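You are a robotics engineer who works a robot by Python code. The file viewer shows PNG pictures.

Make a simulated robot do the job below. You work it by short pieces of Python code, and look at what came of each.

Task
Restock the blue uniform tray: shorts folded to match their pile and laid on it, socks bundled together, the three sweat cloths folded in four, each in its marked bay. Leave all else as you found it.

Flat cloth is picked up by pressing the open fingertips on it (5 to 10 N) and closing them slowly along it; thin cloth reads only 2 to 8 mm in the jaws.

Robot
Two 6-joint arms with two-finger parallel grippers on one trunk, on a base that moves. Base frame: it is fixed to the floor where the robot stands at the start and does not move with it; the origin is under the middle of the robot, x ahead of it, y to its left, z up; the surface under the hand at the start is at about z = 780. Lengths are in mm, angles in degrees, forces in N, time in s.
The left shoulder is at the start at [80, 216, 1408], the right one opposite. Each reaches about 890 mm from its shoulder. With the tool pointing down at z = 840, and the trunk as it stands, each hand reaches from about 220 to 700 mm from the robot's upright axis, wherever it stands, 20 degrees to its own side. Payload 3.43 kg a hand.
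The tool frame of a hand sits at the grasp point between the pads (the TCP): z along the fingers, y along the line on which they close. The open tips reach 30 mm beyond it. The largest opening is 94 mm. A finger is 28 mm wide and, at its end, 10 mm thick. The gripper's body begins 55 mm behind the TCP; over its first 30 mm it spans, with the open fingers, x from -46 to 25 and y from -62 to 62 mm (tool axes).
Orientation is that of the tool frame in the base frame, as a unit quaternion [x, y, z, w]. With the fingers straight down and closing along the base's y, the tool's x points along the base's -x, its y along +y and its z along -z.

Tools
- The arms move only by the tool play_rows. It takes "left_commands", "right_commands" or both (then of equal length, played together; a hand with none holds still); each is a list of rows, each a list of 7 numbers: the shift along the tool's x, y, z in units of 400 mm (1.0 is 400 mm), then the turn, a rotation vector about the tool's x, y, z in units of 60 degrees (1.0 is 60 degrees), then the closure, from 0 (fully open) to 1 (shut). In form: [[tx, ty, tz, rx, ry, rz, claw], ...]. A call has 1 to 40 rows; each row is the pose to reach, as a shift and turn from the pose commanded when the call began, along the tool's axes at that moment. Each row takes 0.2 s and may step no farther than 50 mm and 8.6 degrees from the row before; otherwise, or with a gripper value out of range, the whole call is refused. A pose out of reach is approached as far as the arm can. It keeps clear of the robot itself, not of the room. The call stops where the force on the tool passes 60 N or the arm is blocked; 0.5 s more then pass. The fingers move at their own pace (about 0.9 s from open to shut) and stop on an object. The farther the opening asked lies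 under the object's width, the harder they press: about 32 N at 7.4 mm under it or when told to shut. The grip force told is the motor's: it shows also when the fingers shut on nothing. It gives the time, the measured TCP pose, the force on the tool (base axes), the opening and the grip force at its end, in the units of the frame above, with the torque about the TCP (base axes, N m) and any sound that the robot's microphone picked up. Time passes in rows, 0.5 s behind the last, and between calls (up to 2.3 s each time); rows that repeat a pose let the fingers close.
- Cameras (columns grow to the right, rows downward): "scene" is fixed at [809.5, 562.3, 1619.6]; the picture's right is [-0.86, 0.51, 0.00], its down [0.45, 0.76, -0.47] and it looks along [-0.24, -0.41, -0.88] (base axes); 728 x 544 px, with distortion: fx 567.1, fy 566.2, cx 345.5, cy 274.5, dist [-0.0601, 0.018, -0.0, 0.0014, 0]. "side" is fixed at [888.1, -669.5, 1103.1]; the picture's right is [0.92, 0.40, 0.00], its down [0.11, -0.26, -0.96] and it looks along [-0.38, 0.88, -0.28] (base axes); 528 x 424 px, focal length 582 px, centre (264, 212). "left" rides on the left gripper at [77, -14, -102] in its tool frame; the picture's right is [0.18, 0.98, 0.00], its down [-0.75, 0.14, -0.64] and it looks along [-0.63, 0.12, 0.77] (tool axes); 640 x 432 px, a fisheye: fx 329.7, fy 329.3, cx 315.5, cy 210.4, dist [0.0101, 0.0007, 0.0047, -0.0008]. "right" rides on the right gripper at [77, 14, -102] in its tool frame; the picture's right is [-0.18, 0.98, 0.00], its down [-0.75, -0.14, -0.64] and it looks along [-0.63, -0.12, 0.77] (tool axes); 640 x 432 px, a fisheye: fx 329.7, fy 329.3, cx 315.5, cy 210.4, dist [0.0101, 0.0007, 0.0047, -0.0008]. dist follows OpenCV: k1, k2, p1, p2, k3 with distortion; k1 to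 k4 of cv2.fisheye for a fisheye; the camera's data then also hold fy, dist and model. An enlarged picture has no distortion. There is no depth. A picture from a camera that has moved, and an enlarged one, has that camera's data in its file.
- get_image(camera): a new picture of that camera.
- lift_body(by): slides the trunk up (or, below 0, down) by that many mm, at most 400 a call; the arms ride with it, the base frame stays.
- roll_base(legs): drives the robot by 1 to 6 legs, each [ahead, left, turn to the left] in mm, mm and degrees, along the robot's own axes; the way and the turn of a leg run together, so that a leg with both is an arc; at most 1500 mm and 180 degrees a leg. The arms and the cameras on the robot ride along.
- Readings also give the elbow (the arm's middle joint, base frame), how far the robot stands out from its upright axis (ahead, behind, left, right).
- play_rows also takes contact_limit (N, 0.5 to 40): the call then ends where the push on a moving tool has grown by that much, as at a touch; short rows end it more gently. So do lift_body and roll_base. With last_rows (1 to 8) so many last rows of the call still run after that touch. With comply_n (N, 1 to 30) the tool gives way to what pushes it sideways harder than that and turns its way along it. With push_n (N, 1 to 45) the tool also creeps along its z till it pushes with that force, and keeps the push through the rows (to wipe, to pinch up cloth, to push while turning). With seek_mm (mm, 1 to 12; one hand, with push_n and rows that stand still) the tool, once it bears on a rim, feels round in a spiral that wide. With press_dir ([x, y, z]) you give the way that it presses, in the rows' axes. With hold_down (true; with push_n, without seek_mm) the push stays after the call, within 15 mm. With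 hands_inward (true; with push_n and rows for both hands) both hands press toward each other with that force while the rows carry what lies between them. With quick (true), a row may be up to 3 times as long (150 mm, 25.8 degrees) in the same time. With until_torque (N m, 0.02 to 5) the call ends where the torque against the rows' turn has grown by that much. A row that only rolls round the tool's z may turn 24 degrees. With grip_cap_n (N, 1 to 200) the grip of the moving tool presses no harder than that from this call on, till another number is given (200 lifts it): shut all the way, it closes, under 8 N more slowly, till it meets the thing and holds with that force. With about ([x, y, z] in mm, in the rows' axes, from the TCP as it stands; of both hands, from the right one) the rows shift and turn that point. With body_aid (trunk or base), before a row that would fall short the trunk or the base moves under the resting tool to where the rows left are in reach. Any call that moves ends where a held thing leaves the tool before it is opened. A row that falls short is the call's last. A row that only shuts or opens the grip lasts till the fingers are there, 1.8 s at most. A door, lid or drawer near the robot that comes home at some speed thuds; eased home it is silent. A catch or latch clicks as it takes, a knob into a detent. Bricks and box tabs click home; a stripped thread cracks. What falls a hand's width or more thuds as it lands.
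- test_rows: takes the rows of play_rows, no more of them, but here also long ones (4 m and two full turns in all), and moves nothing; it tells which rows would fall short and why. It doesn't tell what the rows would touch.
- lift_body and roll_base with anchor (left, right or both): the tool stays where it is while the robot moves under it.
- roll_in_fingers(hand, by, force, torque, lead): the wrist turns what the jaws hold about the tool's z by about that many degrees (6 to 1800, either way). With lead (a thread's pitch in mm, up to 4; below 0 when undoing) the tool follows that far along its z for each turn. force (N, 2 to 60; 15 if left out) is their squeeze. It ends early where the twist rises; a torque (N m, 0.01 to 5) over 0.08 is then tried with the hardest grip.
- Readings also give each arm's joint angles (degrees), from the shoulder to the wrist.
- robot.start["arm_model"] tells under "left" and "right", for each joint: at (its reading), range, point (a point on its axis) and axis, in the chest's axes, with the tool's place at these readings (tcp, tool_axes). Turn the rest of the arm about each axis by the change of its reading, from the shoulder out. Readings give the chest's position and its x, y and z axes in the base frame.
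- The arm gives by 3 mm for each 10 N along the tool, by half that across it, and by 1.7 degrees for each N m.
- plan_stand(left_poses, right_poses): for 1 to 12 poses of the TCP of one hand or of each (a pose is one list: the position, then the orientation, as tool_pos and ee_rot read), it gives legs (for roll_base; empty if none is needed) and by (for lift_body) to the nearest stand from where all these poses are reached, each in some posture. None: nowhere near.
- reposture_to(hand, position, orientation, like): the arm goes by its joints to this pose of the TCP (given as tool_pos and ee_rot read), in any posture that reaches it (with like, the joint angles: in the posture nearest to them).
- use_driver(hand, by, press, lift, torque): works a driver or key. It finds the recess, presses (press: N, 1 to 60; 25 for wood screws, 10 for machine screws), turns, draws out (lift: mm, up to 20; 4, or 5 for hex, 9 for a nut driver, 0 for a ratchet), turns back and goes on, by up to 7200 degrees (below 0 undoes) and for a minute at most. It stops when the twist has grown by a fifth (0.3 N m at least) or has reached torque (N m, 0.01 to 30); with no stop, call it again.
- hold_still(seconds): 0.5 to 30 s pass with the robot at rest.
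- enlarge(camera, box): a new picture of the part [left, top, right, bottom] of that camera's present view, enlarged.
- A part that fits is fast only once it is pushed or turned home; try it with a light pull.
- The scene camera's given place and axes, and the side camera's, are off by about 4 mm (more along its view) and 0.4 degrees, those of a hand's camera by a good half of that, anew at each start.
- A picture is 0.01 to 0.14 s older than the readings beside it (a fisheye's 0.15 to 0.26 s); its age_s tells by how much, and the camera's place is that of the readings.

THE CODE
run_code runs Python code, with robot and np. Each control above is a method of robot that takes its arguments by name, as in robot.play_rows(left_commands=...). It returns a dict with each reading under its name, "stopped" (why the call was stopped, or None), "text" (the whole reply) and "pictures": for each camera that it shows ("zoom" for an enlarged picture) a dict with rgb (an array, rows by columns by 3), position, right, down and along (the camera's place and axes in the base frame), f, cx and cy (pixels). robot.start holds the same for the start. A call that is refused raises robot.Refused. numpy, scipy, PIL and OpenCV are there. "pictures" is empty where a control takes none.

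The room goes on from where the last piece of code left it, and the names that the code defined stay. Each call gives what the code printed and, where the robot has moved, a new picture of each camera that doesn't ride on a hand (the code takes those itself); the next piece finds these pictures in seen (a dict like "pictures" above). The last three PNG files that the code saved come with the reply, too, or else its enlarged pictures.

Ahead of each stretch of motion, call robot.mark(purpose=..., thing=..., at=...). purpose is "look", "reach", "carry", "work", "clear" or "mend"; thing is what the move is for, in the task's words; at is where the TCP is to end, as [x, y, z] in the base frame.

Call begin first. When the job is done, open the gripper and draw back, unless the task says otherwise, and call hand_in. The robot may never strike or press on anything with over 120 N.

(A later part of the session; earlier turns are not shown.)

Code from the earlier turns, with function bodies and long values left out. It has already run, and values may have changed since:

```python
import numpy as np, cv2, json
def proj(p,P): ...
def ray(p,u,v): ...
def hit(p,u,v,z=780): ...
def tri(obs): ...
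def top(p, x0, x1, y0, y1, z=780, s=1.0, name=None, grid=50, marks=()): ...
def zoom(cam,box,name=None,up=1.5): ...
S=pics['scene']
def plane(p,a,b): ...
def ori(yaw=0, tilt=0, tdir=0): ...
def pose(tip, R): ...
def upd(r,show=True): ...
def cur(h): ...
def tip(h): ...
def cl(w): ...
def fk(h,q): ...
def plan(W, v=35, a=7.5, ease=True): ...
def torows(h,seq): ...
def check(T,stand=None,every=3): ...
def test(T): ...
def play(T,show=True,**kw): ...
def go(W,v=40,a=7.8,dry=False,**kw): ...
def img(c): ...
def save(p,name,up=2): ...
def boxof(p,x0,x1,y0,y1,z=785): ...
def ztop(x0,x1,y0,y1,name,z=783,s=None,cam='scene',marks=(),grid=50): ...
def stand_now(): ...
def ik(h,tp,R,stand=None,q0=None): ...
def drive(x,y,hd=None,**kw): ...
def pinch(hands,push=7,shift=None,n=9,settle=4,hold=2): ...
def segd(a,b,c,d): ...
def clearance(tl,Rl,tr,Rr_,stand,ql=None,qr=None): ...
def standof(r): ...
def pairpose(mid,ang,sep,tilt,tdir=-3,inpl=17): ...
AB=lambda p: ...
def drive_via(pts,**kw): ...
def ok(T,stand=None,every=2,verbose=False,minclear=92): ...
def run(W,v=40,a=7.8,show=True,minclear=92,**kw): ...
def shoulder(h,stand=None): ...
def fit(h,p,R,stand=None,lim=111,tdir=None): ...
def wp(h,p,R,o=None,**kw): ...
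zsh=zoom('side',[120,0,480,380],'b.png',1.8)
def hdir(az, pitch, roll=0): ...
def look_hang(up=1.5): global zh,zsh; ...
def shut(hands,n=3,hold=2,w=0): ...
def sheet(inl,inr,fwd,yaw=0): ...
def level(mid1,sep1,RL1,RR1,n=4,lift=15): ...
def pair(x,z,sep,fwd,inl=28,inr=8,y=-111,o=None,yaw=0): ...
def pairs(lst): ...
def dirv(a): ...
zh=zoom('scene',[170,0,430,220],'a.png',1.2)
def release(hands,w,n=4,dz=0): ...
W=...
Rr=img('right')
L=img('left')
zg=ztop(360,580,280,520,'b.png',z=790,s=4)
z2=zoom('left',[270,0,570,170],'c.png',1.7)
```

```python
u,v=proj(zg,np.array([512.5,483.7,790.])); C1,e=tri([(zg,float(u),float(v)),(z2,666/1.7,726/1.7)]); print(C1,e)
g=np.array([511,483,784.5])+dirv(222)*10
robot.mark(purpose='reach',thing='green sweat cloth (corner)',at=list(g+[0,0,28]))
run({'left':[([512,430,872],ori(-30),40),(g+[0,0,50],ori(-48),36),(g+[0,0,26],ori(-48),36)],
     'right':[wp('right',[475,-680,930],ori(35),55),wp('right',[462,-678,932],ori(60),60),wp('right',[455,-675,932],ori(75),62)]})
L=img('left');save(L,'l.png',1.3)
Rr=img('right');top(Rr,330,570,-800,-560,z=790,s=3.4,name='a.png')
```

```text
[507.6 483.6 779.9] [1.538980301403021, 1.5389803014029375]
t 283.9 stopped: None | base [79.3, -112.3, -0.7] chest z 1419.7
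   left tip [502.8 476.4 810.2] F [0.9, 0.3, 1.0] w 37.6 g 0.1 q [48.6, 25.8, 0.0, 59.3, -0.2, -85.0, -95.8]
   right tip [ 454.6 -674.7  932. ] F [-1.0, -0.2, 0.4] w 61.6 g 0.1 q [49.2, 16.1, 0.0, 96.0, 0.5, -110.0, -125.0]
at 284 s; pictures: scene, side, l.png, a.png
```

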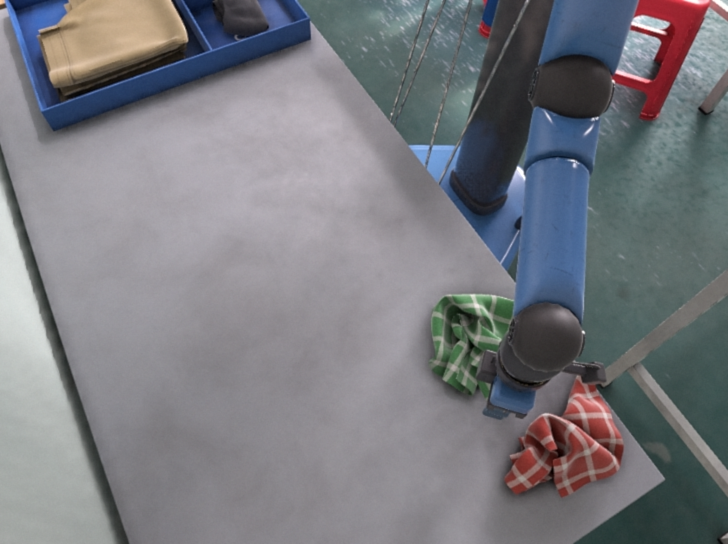

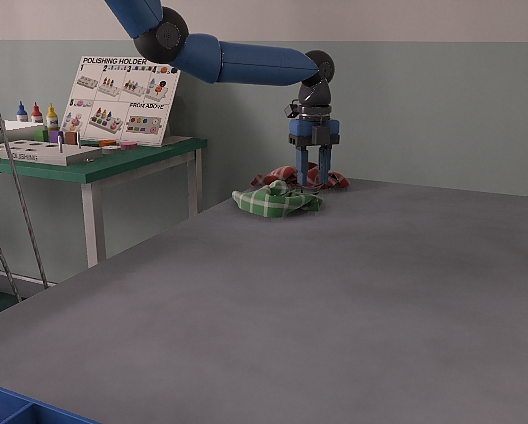

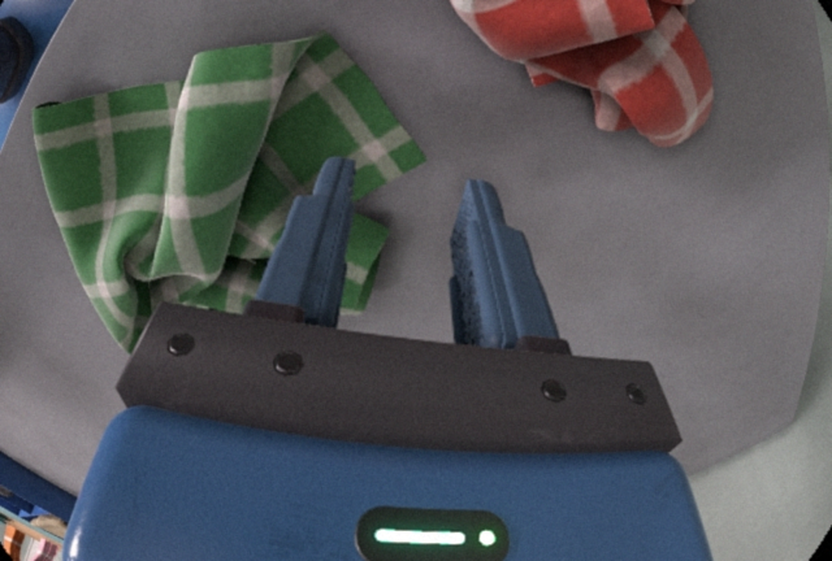

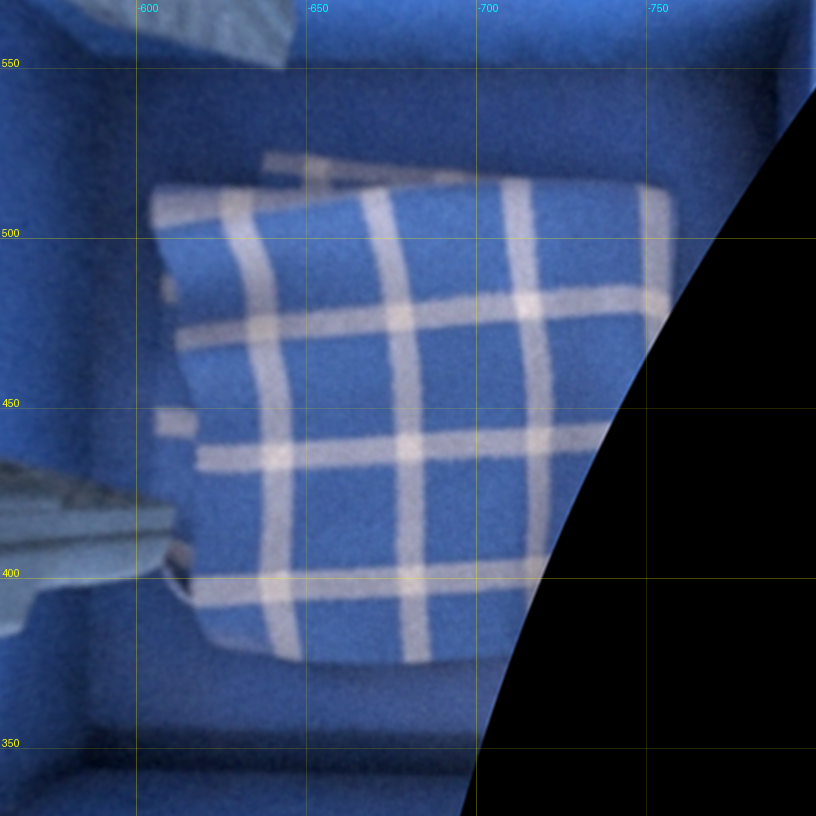

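```python
c=hit(L,426/1.3,157/1.3,782); s1=hit(L,372/1.3,151/1.3,782); print(c,s1)
g=c+dirv(222)*11; g[2]=784.5
run({'left':[(g,None,None)]},v=14,show=False)
pinch(['left'],7,None,n=7,settle=3,hold=2)
L=img('left');save(L,'l.png',0.9)
robot.mark(purpose='work',thing='green sweat cloth (shake out)',at=[590,-15,1210])
W={'left':[wp('left',g+[10,-25,80],ori(-52)),wp('left',[560,300,990],ori(-90),tdir=0),wp('left',[600,120,1085],ori(-130),tdir=-15),([595,-10,1105],ori(-160,40,-40),None)],
   'right':[wp('right',[480,-620,935],ori(75),64),wp('right',[530,-470,940],hdir(75,62),66),([560,-330,930],hdir(80,40),68),([565,-230,915],hdir(85,20),70)]}
T=plan(W,v=42); print(ok(T))
```

```text
[501.9 486.  782. ] [486.5 470.5 782. ]
t 289.4 stopped: None | base [79.3, -112.3, -0.7] chest z 1419.7
   left tip [494.3 479.2 781.3] F [-0.6, 1.7, 6.6] w 1.8 g 32.0 q [49.5, 26.4, 0.0, 52.8, -0.2, -78.8, -96.7]
   right tip [ 454.2 -675.4  931.7] F [-0.9, -0.3, 0.4] w 61.6 g 0.0 q [49.2, 16.1, 0.0, 95.9, 0.5, -110.0, -124.8]
True
at 289 s; pictures: scene, side, l.png
```

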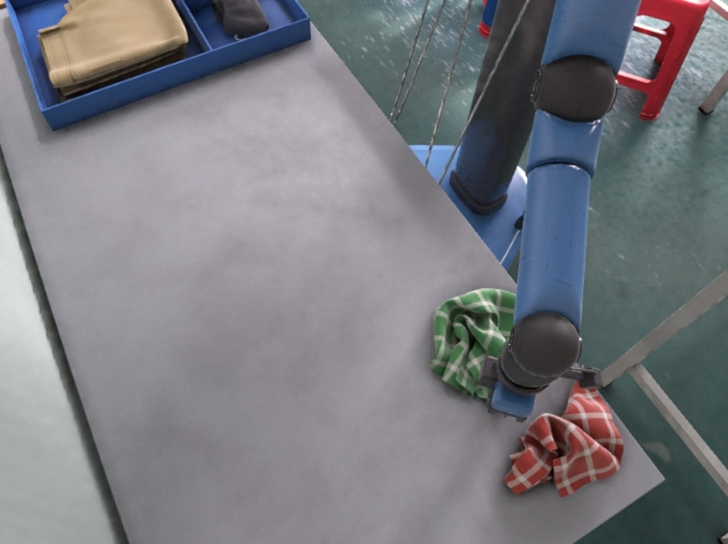

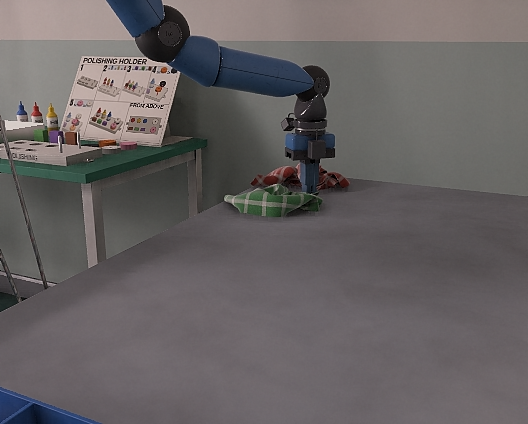

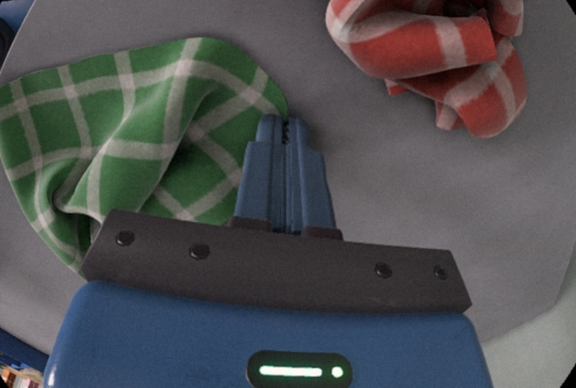

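```python
W['right'][-1]=([565,-230,925],hdir(85,22),70)
run(W,v=42,show=False)
upd(robot.lift_body(by=82))
look_hang(1.3)
Rr=img('right');save(Rr,'r.png',1.4)
```

```text
t 295.6 stopped: None | base [79.3, -112.3, -0.7] chest z 1501.5
   left tip [ 595.2   -8.5 1186.8] F [1.8, 0.8, 0.0] w 1.8 g 32.3 q [-1.4, 7.3, 0.0, 132.8, 24.5, -105.2, -143.6]
   right tip [ 567.3 -230.4 1006.2] F [-3.4, -3.8, 0.7] w 70.4 g 0.1 q [16.2, 8.4, 0.0, 78.6, 67.0, -99.7, -96.9]
at 298 s; pictures: scene, side, a.png, b.png, r.png
```

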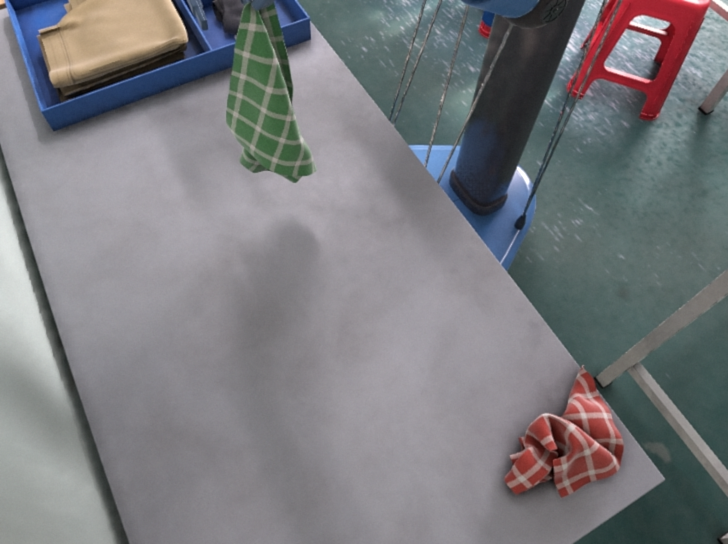

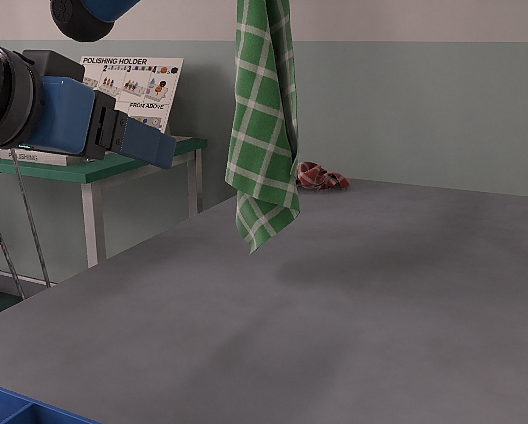

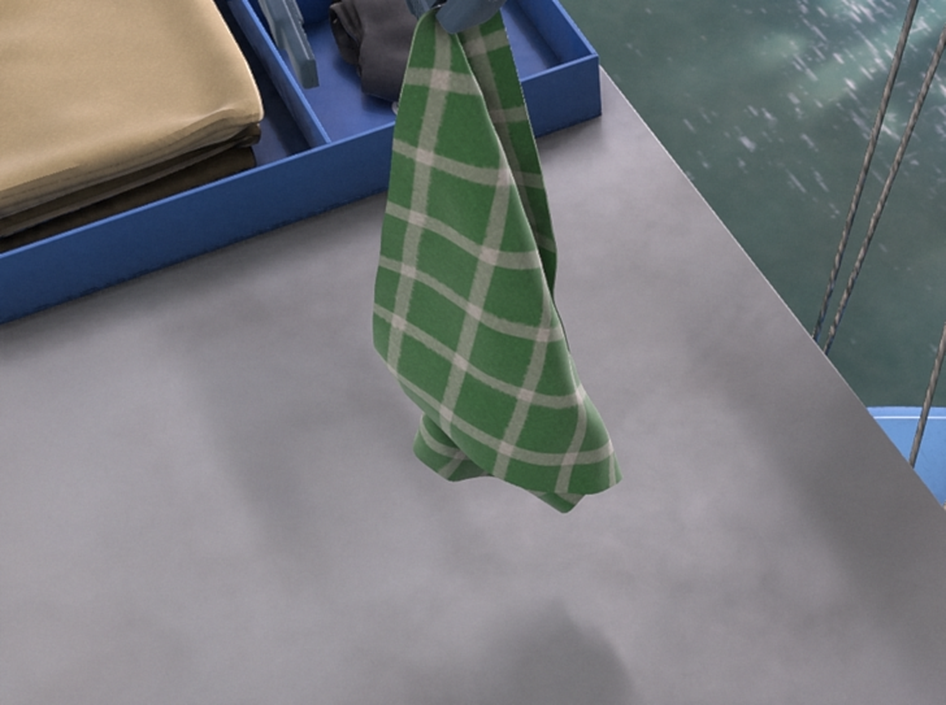

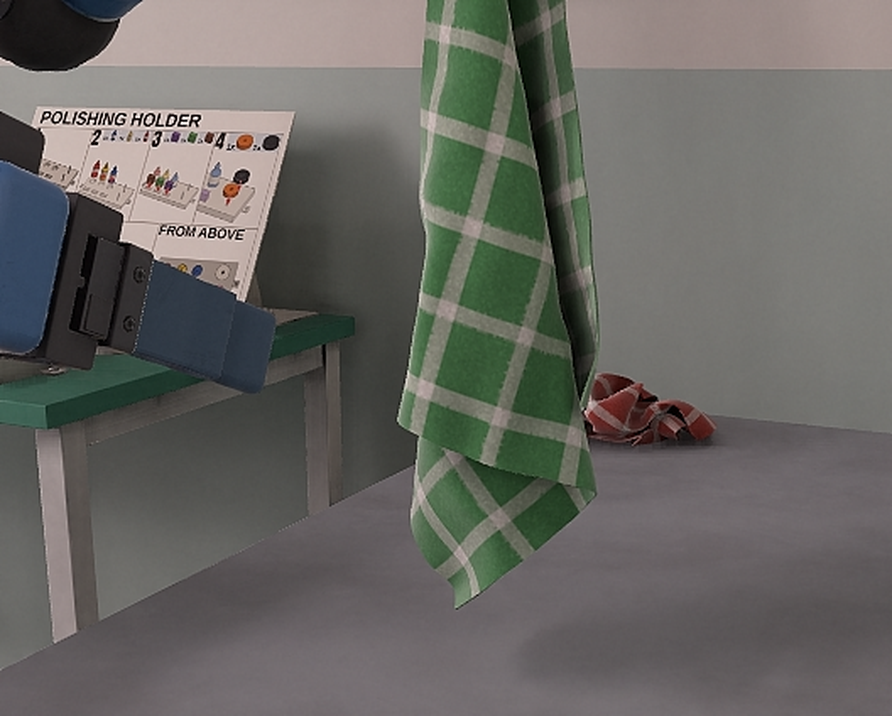

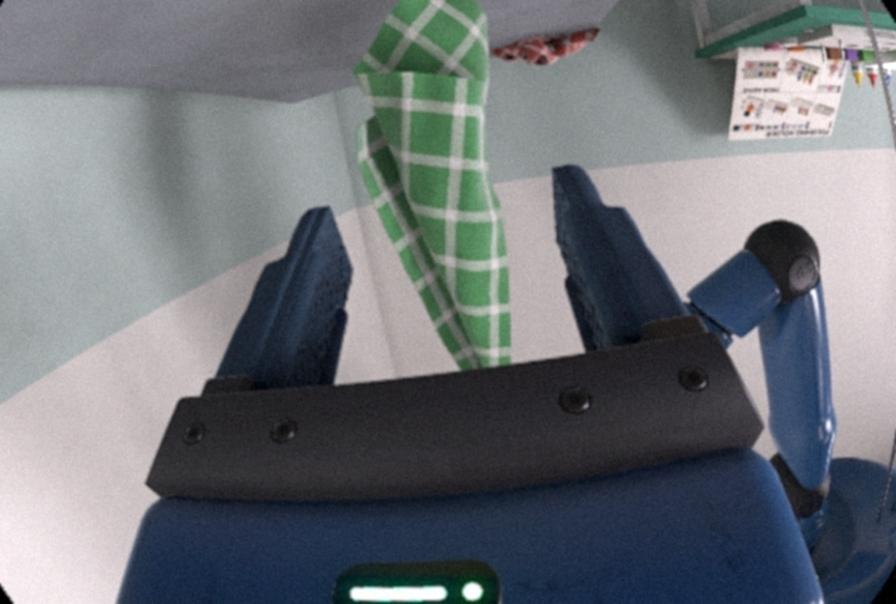

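```python
k=1.69;m=1.4
def T2(a,b): 
    X,e=tri([(zsh,a[0]/k,a[1]/k),(Rr,b[0]/m,b[1]/m)]); return X,round(e[0],1)
print('C2',T2((398,422),(483,80)))
for a,b in [((424,392),(460,111)),((499,418),(407,104)),((573,437),(376,103)),((445,310),(455,162)),((526,337),(413,155)),((468,228),(451,214)),((596,494),(356,73))]: print(T2(a,b))
print('C4',tri([(zh,374/1.3,345/1.3),(Rr,359/m,127/m)]))
print('C3',hit(zsh,455/k,609/k,835))
z3s=zoom('side',[205,110,325,260],'b.png',1.8)
z2=zoom('right',[235,0,385,180],'a.png',1.3)
```

```text
C2 (array([555.3, -30.4, 935. ]), 0.3)
(array([575.4, -41.5, 955.2]), 1.3)
(array([613.3, -37.1, 943.3]), 0.2)
(array([643.1, -15.5, 933.2]), 0.9)
(array([585.6, -37.7, 993.4]), 0.5)
(array([620. , -20.6, 981.3]), 0.7)
(array([ 596.1,  -33.7, 1032.1]), 0.5)
(array([655.1, -14.3, 904.8]), 0.3)
C4 (array([647.2, -70.7, 955.7]), [4.725994194393928, 4.725994194393975])
C3 [580.4 -18.8 835. ]
at 298 s; pictures: b.png, a.png
```

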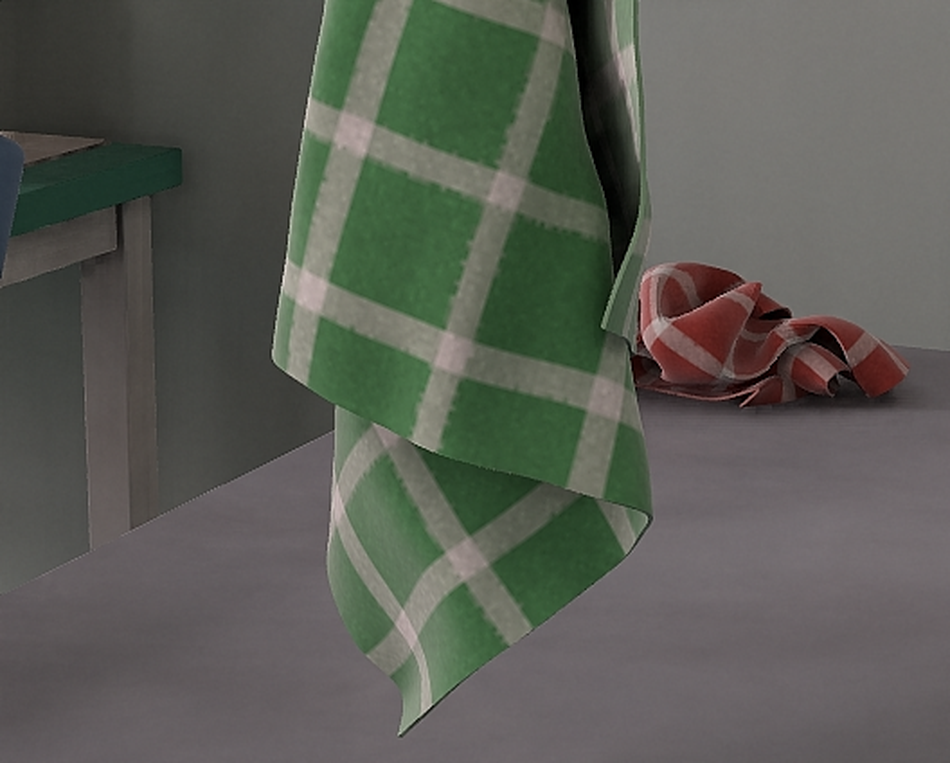

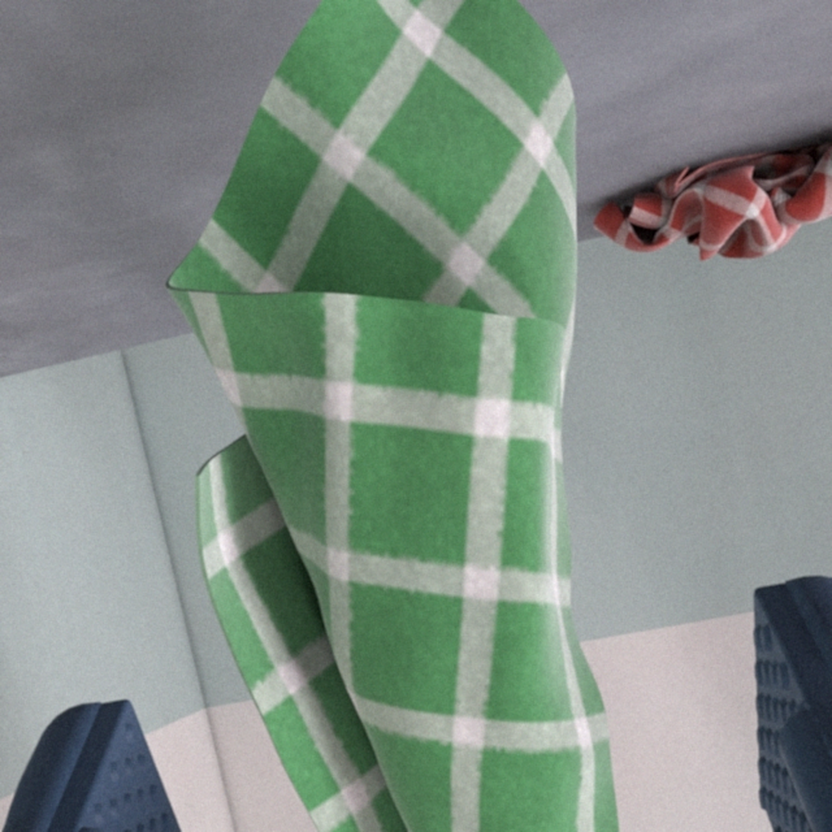

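```python
robot.mark(purpose='reach',thing='green sweat cloth (second corner)',at=[545,-60,960])
W={'left':[([600,-5,1188],ori(-110,36,-25),None),([605,0,1190],ori(-62,36,-8),None)],
   'right':[([545,-205,990],hdir(78,18),62),([520,-175,975],hdir(70,14),56)]}
run(W,v=30,a=7)
look_hang(1.3)
Rr=img('right');save(Rr,'r.png',1.4)
```

```text
t 301.7 stopped: None | base [79.3, -112.3, -0.7] chest z 1501.5
   left tip [ 605.5   -0.3 1189.9] F [1.7, 0.9, 0.9] w 1.8 g 31.6 q [-14.7, 8.7, 0.0, 134.0, -4.8, -106.6, -49.8]
   right tip [ 519.8 -174.7  974.8] F [-3.4, -3.4, 1.8] w 57.6 g 0.0 q [11.1, -8.2, 0.0, 85.7, 77.8, -79.0, -100.6]
at 304 s; pictures: scene, side, a.png, b.png, r.png
```

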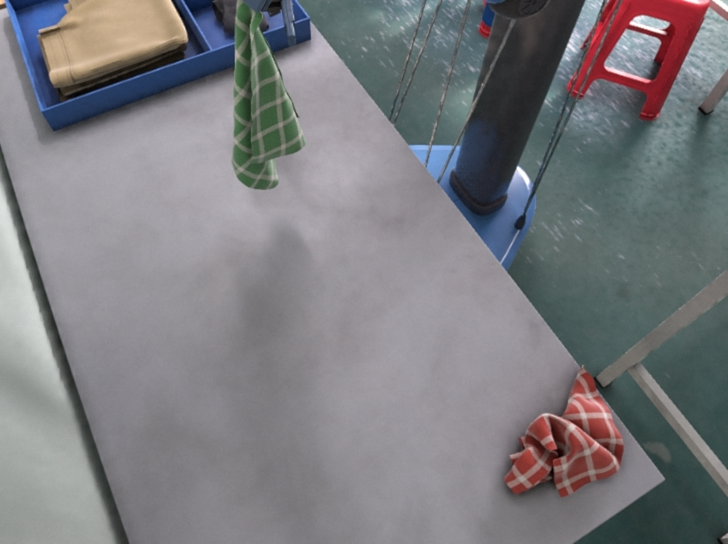

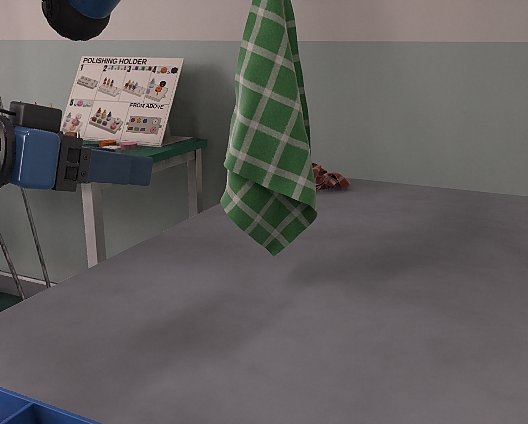

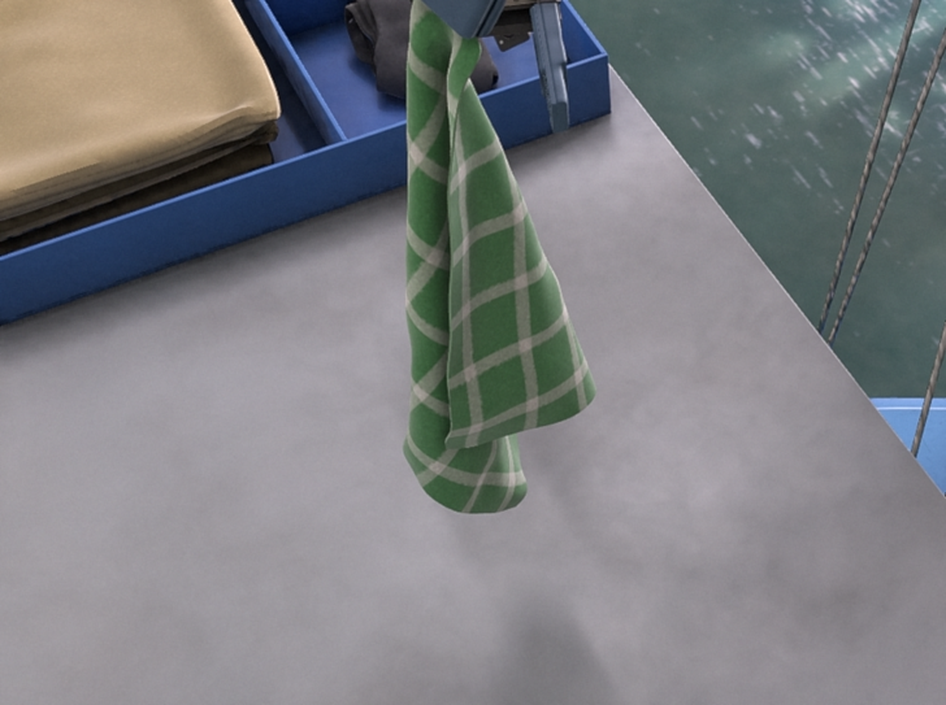

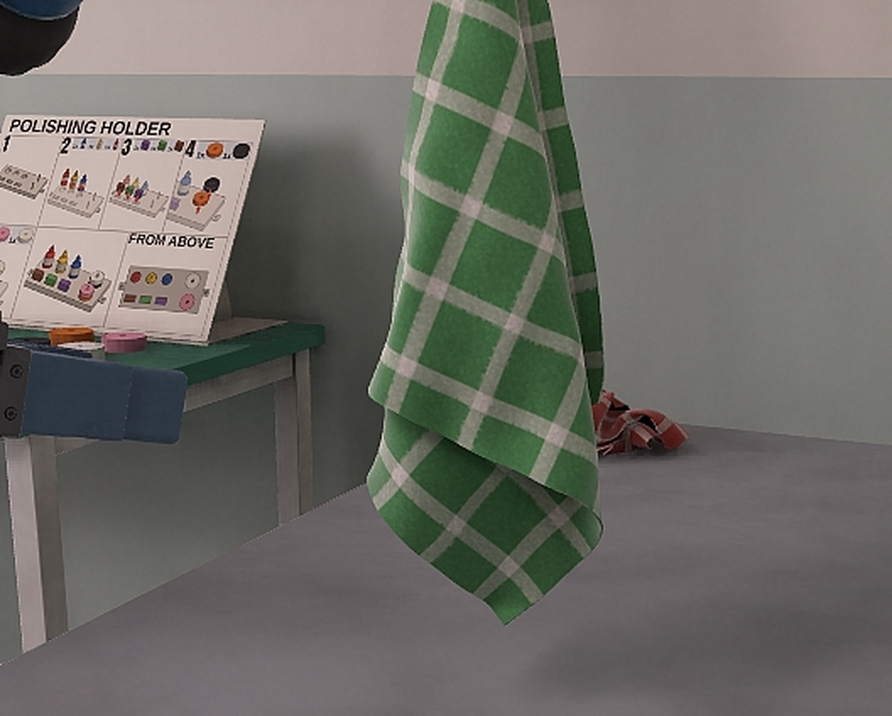

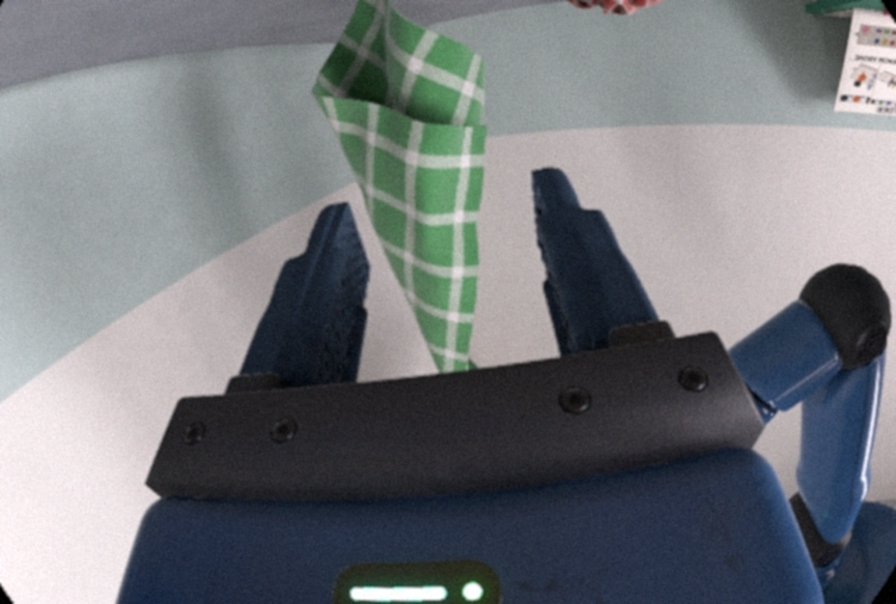

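```python
z1=zoom('scene',[225,50,325,195],'a.png',1.5)
z2=zoom('right',[215,0,375,180],'b.png',1.3)
L=img('left');save(L,'l.png',1.3)
print(tri([(S,298,118),(Rr,487/1.4,125/1.4)]))
k=1.69;m=1.4
for a,b in [((400,365),(415,158)),((481,403),(372,137)),((557,433),(335,122)),((600,520),(315,93)),((400,474),(417,66)),((370,483),(483,60))]: print(T2(a,b))
```

```text
(array([551.3, -19.7, 960.8]), [2.0453873072540762, 2.045387307254078])
(array([585.9, -55.3, 973.3]), 1.3)
(array([621.4, -42.5, 956.5]), 0.5)
(array([655.8, -31.8, 942.3]), 1.2)
(array([675.1, -26.6, 909.3]), 7.4)
(array([578.9, -43.2, 917.1]), 1.0)
(array([547.7, -18.4, 911.6]), 7.4)
at 304 s; pictures: a.png, b.png, l.png
```

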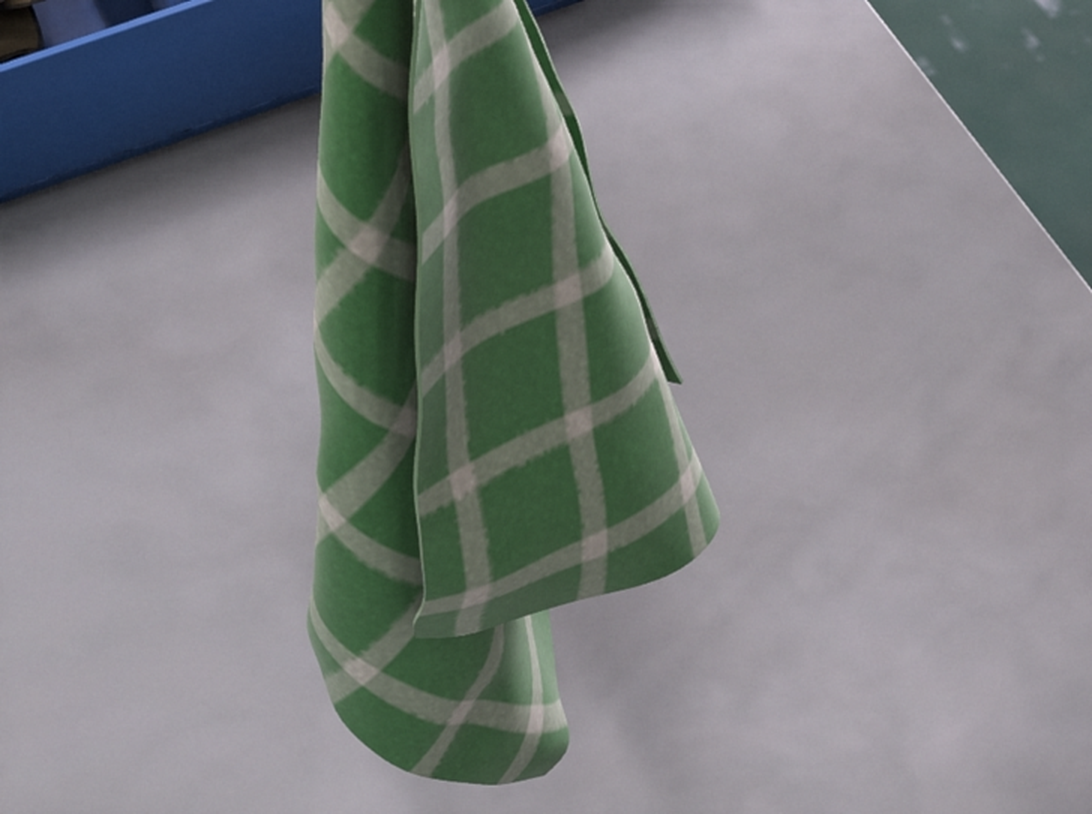

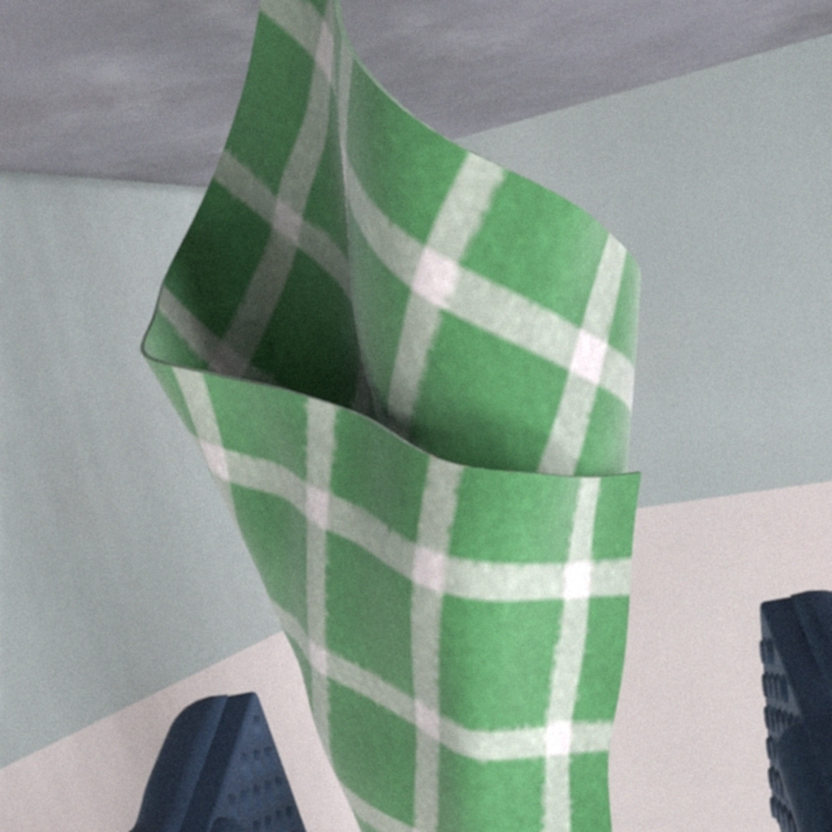

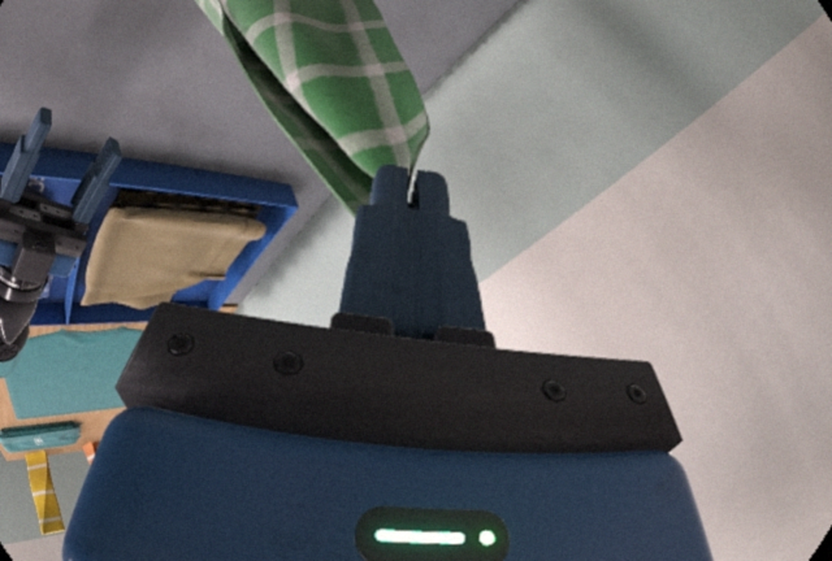

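```python
W={'left':[([598,-5,1188],ori(8,40,-35),None)]}
run(W,v=30,a=7)
look_hang(1.3)
Rr=img('right');save(Rr,'r.png',1.4)
```

```text
t 307.4 stopped: None | base [79.3, -112.3, -0.7] chest z 1501.5
   left tip [ 597.6   -5.3 1188. ] F [2.8, -0.8, -1.6] w 1.8 g 32.1 q [-2.9, 6.8, 0.0, 133.9, 20.6, -104.2, 23.2]
   right tip [ 519.8 -174.6  974.9] F [-3.1, -3.5, 2.0] w 57.6 g 0.0 q [11.1, -8.2, 0.0, 85.7, 77.7, -79.0, -100.6]
at 310 s; pictures: scene, side, a.png, b.png, r.png
```

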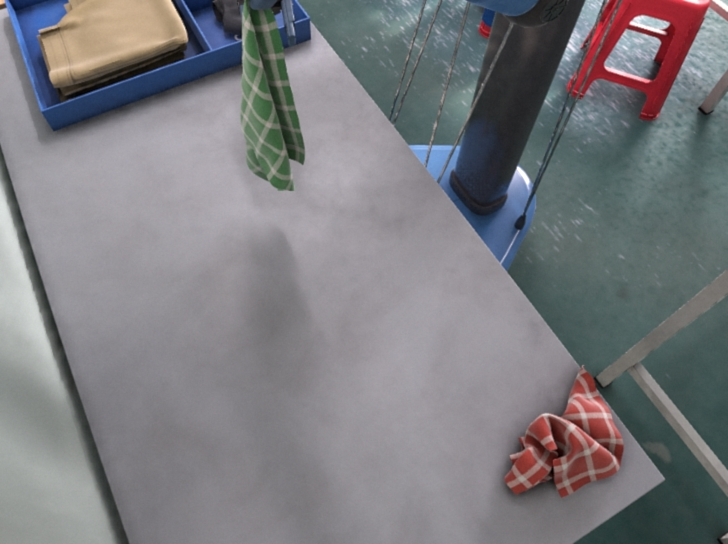

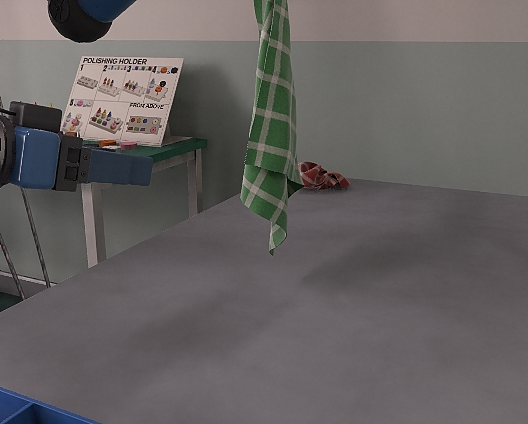

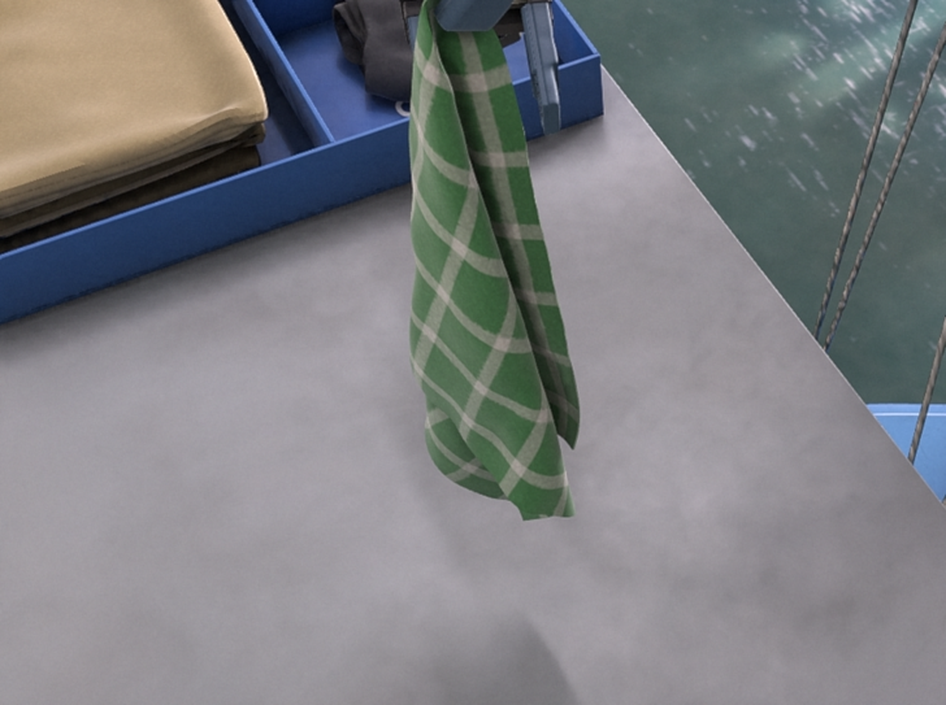

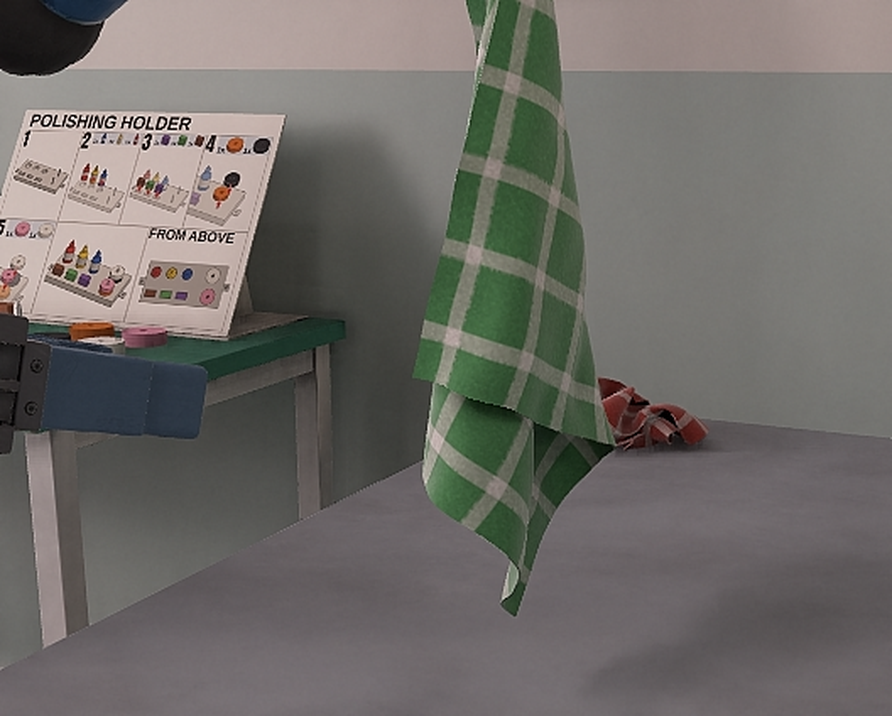

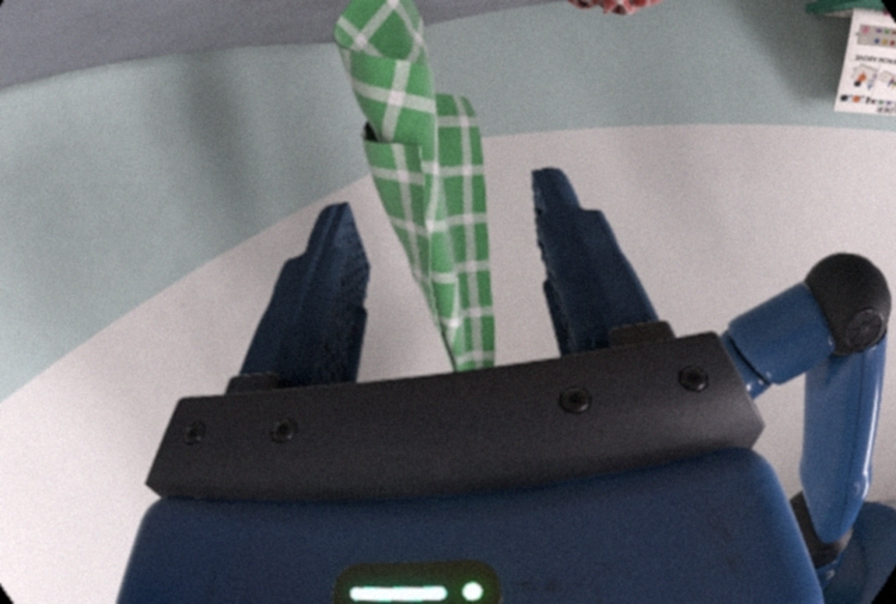

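```python
k=1.69;m=1.4
print('C2',T2((413,377),(418,145)))
for a,b in [((449,336),(404,176)),((463,396),(392,142)),((510,408),(364,138)),((497,487),(396,98)),((424,490),(408,62))]: print(T2(a,b))
print('C4',tri([(zh,573/1.3,450/1.3),(Rr,468/m,97/m)]))
z3s=zoom('side',[225,110,320,230],'a.png',1.7)
z2=zoom('right',[230,20,370,170],'b.png',1.3)
```

```text
C2 (array([582.1, -55.8, 965.2]), 1.1)
(array([598.6, -50.6, 984.8]), 1.3)
(array([604.1, -49.2, 959.3]), 1.5)
(array([626.5, -45.3, 954.3]), 1.2)
(array([610.3, -28.8, 921.6]), 12.6)
(array([582.8, -48.3, 911.1]), 1.8)
C4 (array([584.9,  45.8, 942.9]), [2.3697689944869875, 2.369768994486912])
at 311 s; pictures: a.png, b.png
```

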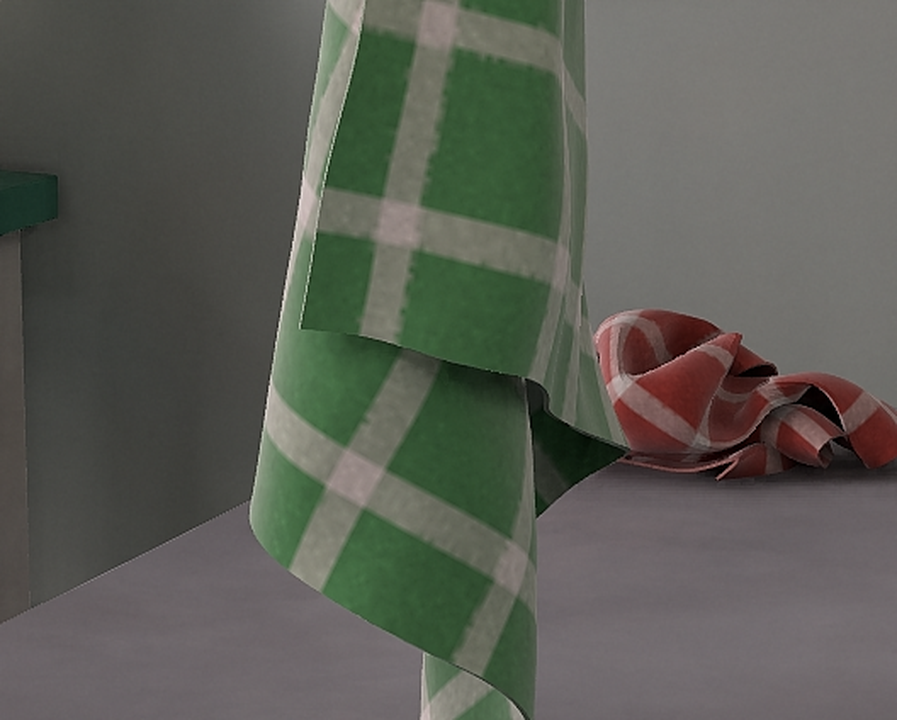

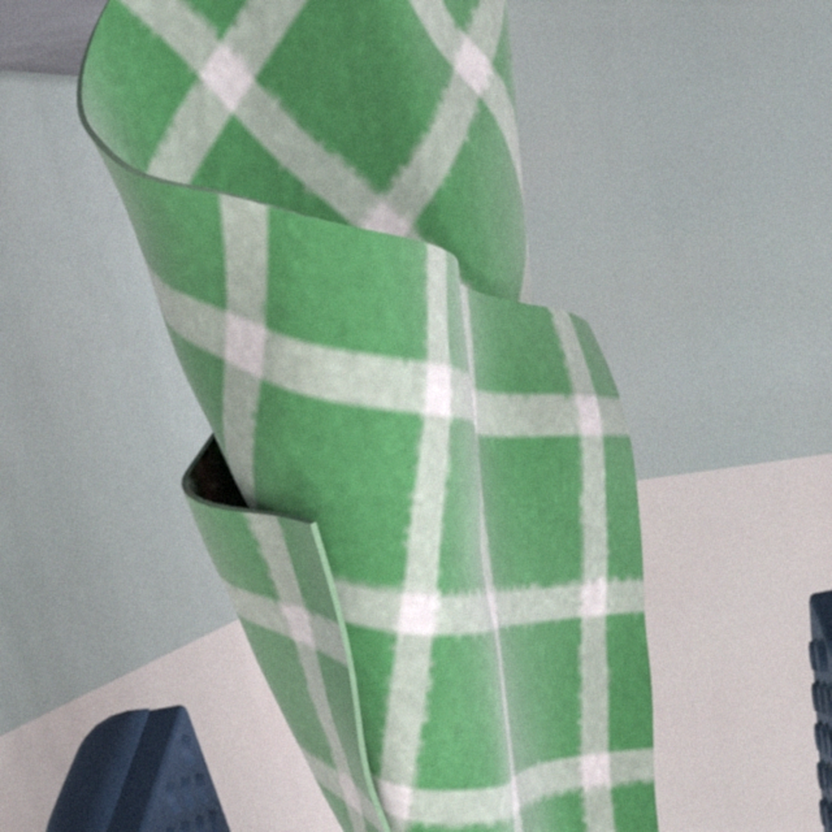

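```python
W={'left':[([603,-5,1189],ori(70,37,-20),None),([610,-5,1190],ori(128,37,-10),None)]}
run(W,v=30,a=7.5)
look_hang(1.3)
Rr=img('right');save(Rr,'r.png',1.4)
```

```text
t 314.6 stopped: None | base [79.3, -112.3, -0.7] chest z 1501.5
   left tip [ 609.8   -4.8 1190. ] F [-1.6, 0.9, 0.7] w 1.8 g 31.9 q [-14.5, 9.0, 0.0, 133.3, -3.6, -105.7, 141.0]
   right tip [ 519.8 -174.7  974.9] F [-3.0, -3.4, 1.9] w 57.6 g 0.1 q [11.1, -8.2, 0.0, 85.7, 77.7, -79.0, -100.6]
at 318 s; pictures: scene, side, a.png, b.png, r.png
```

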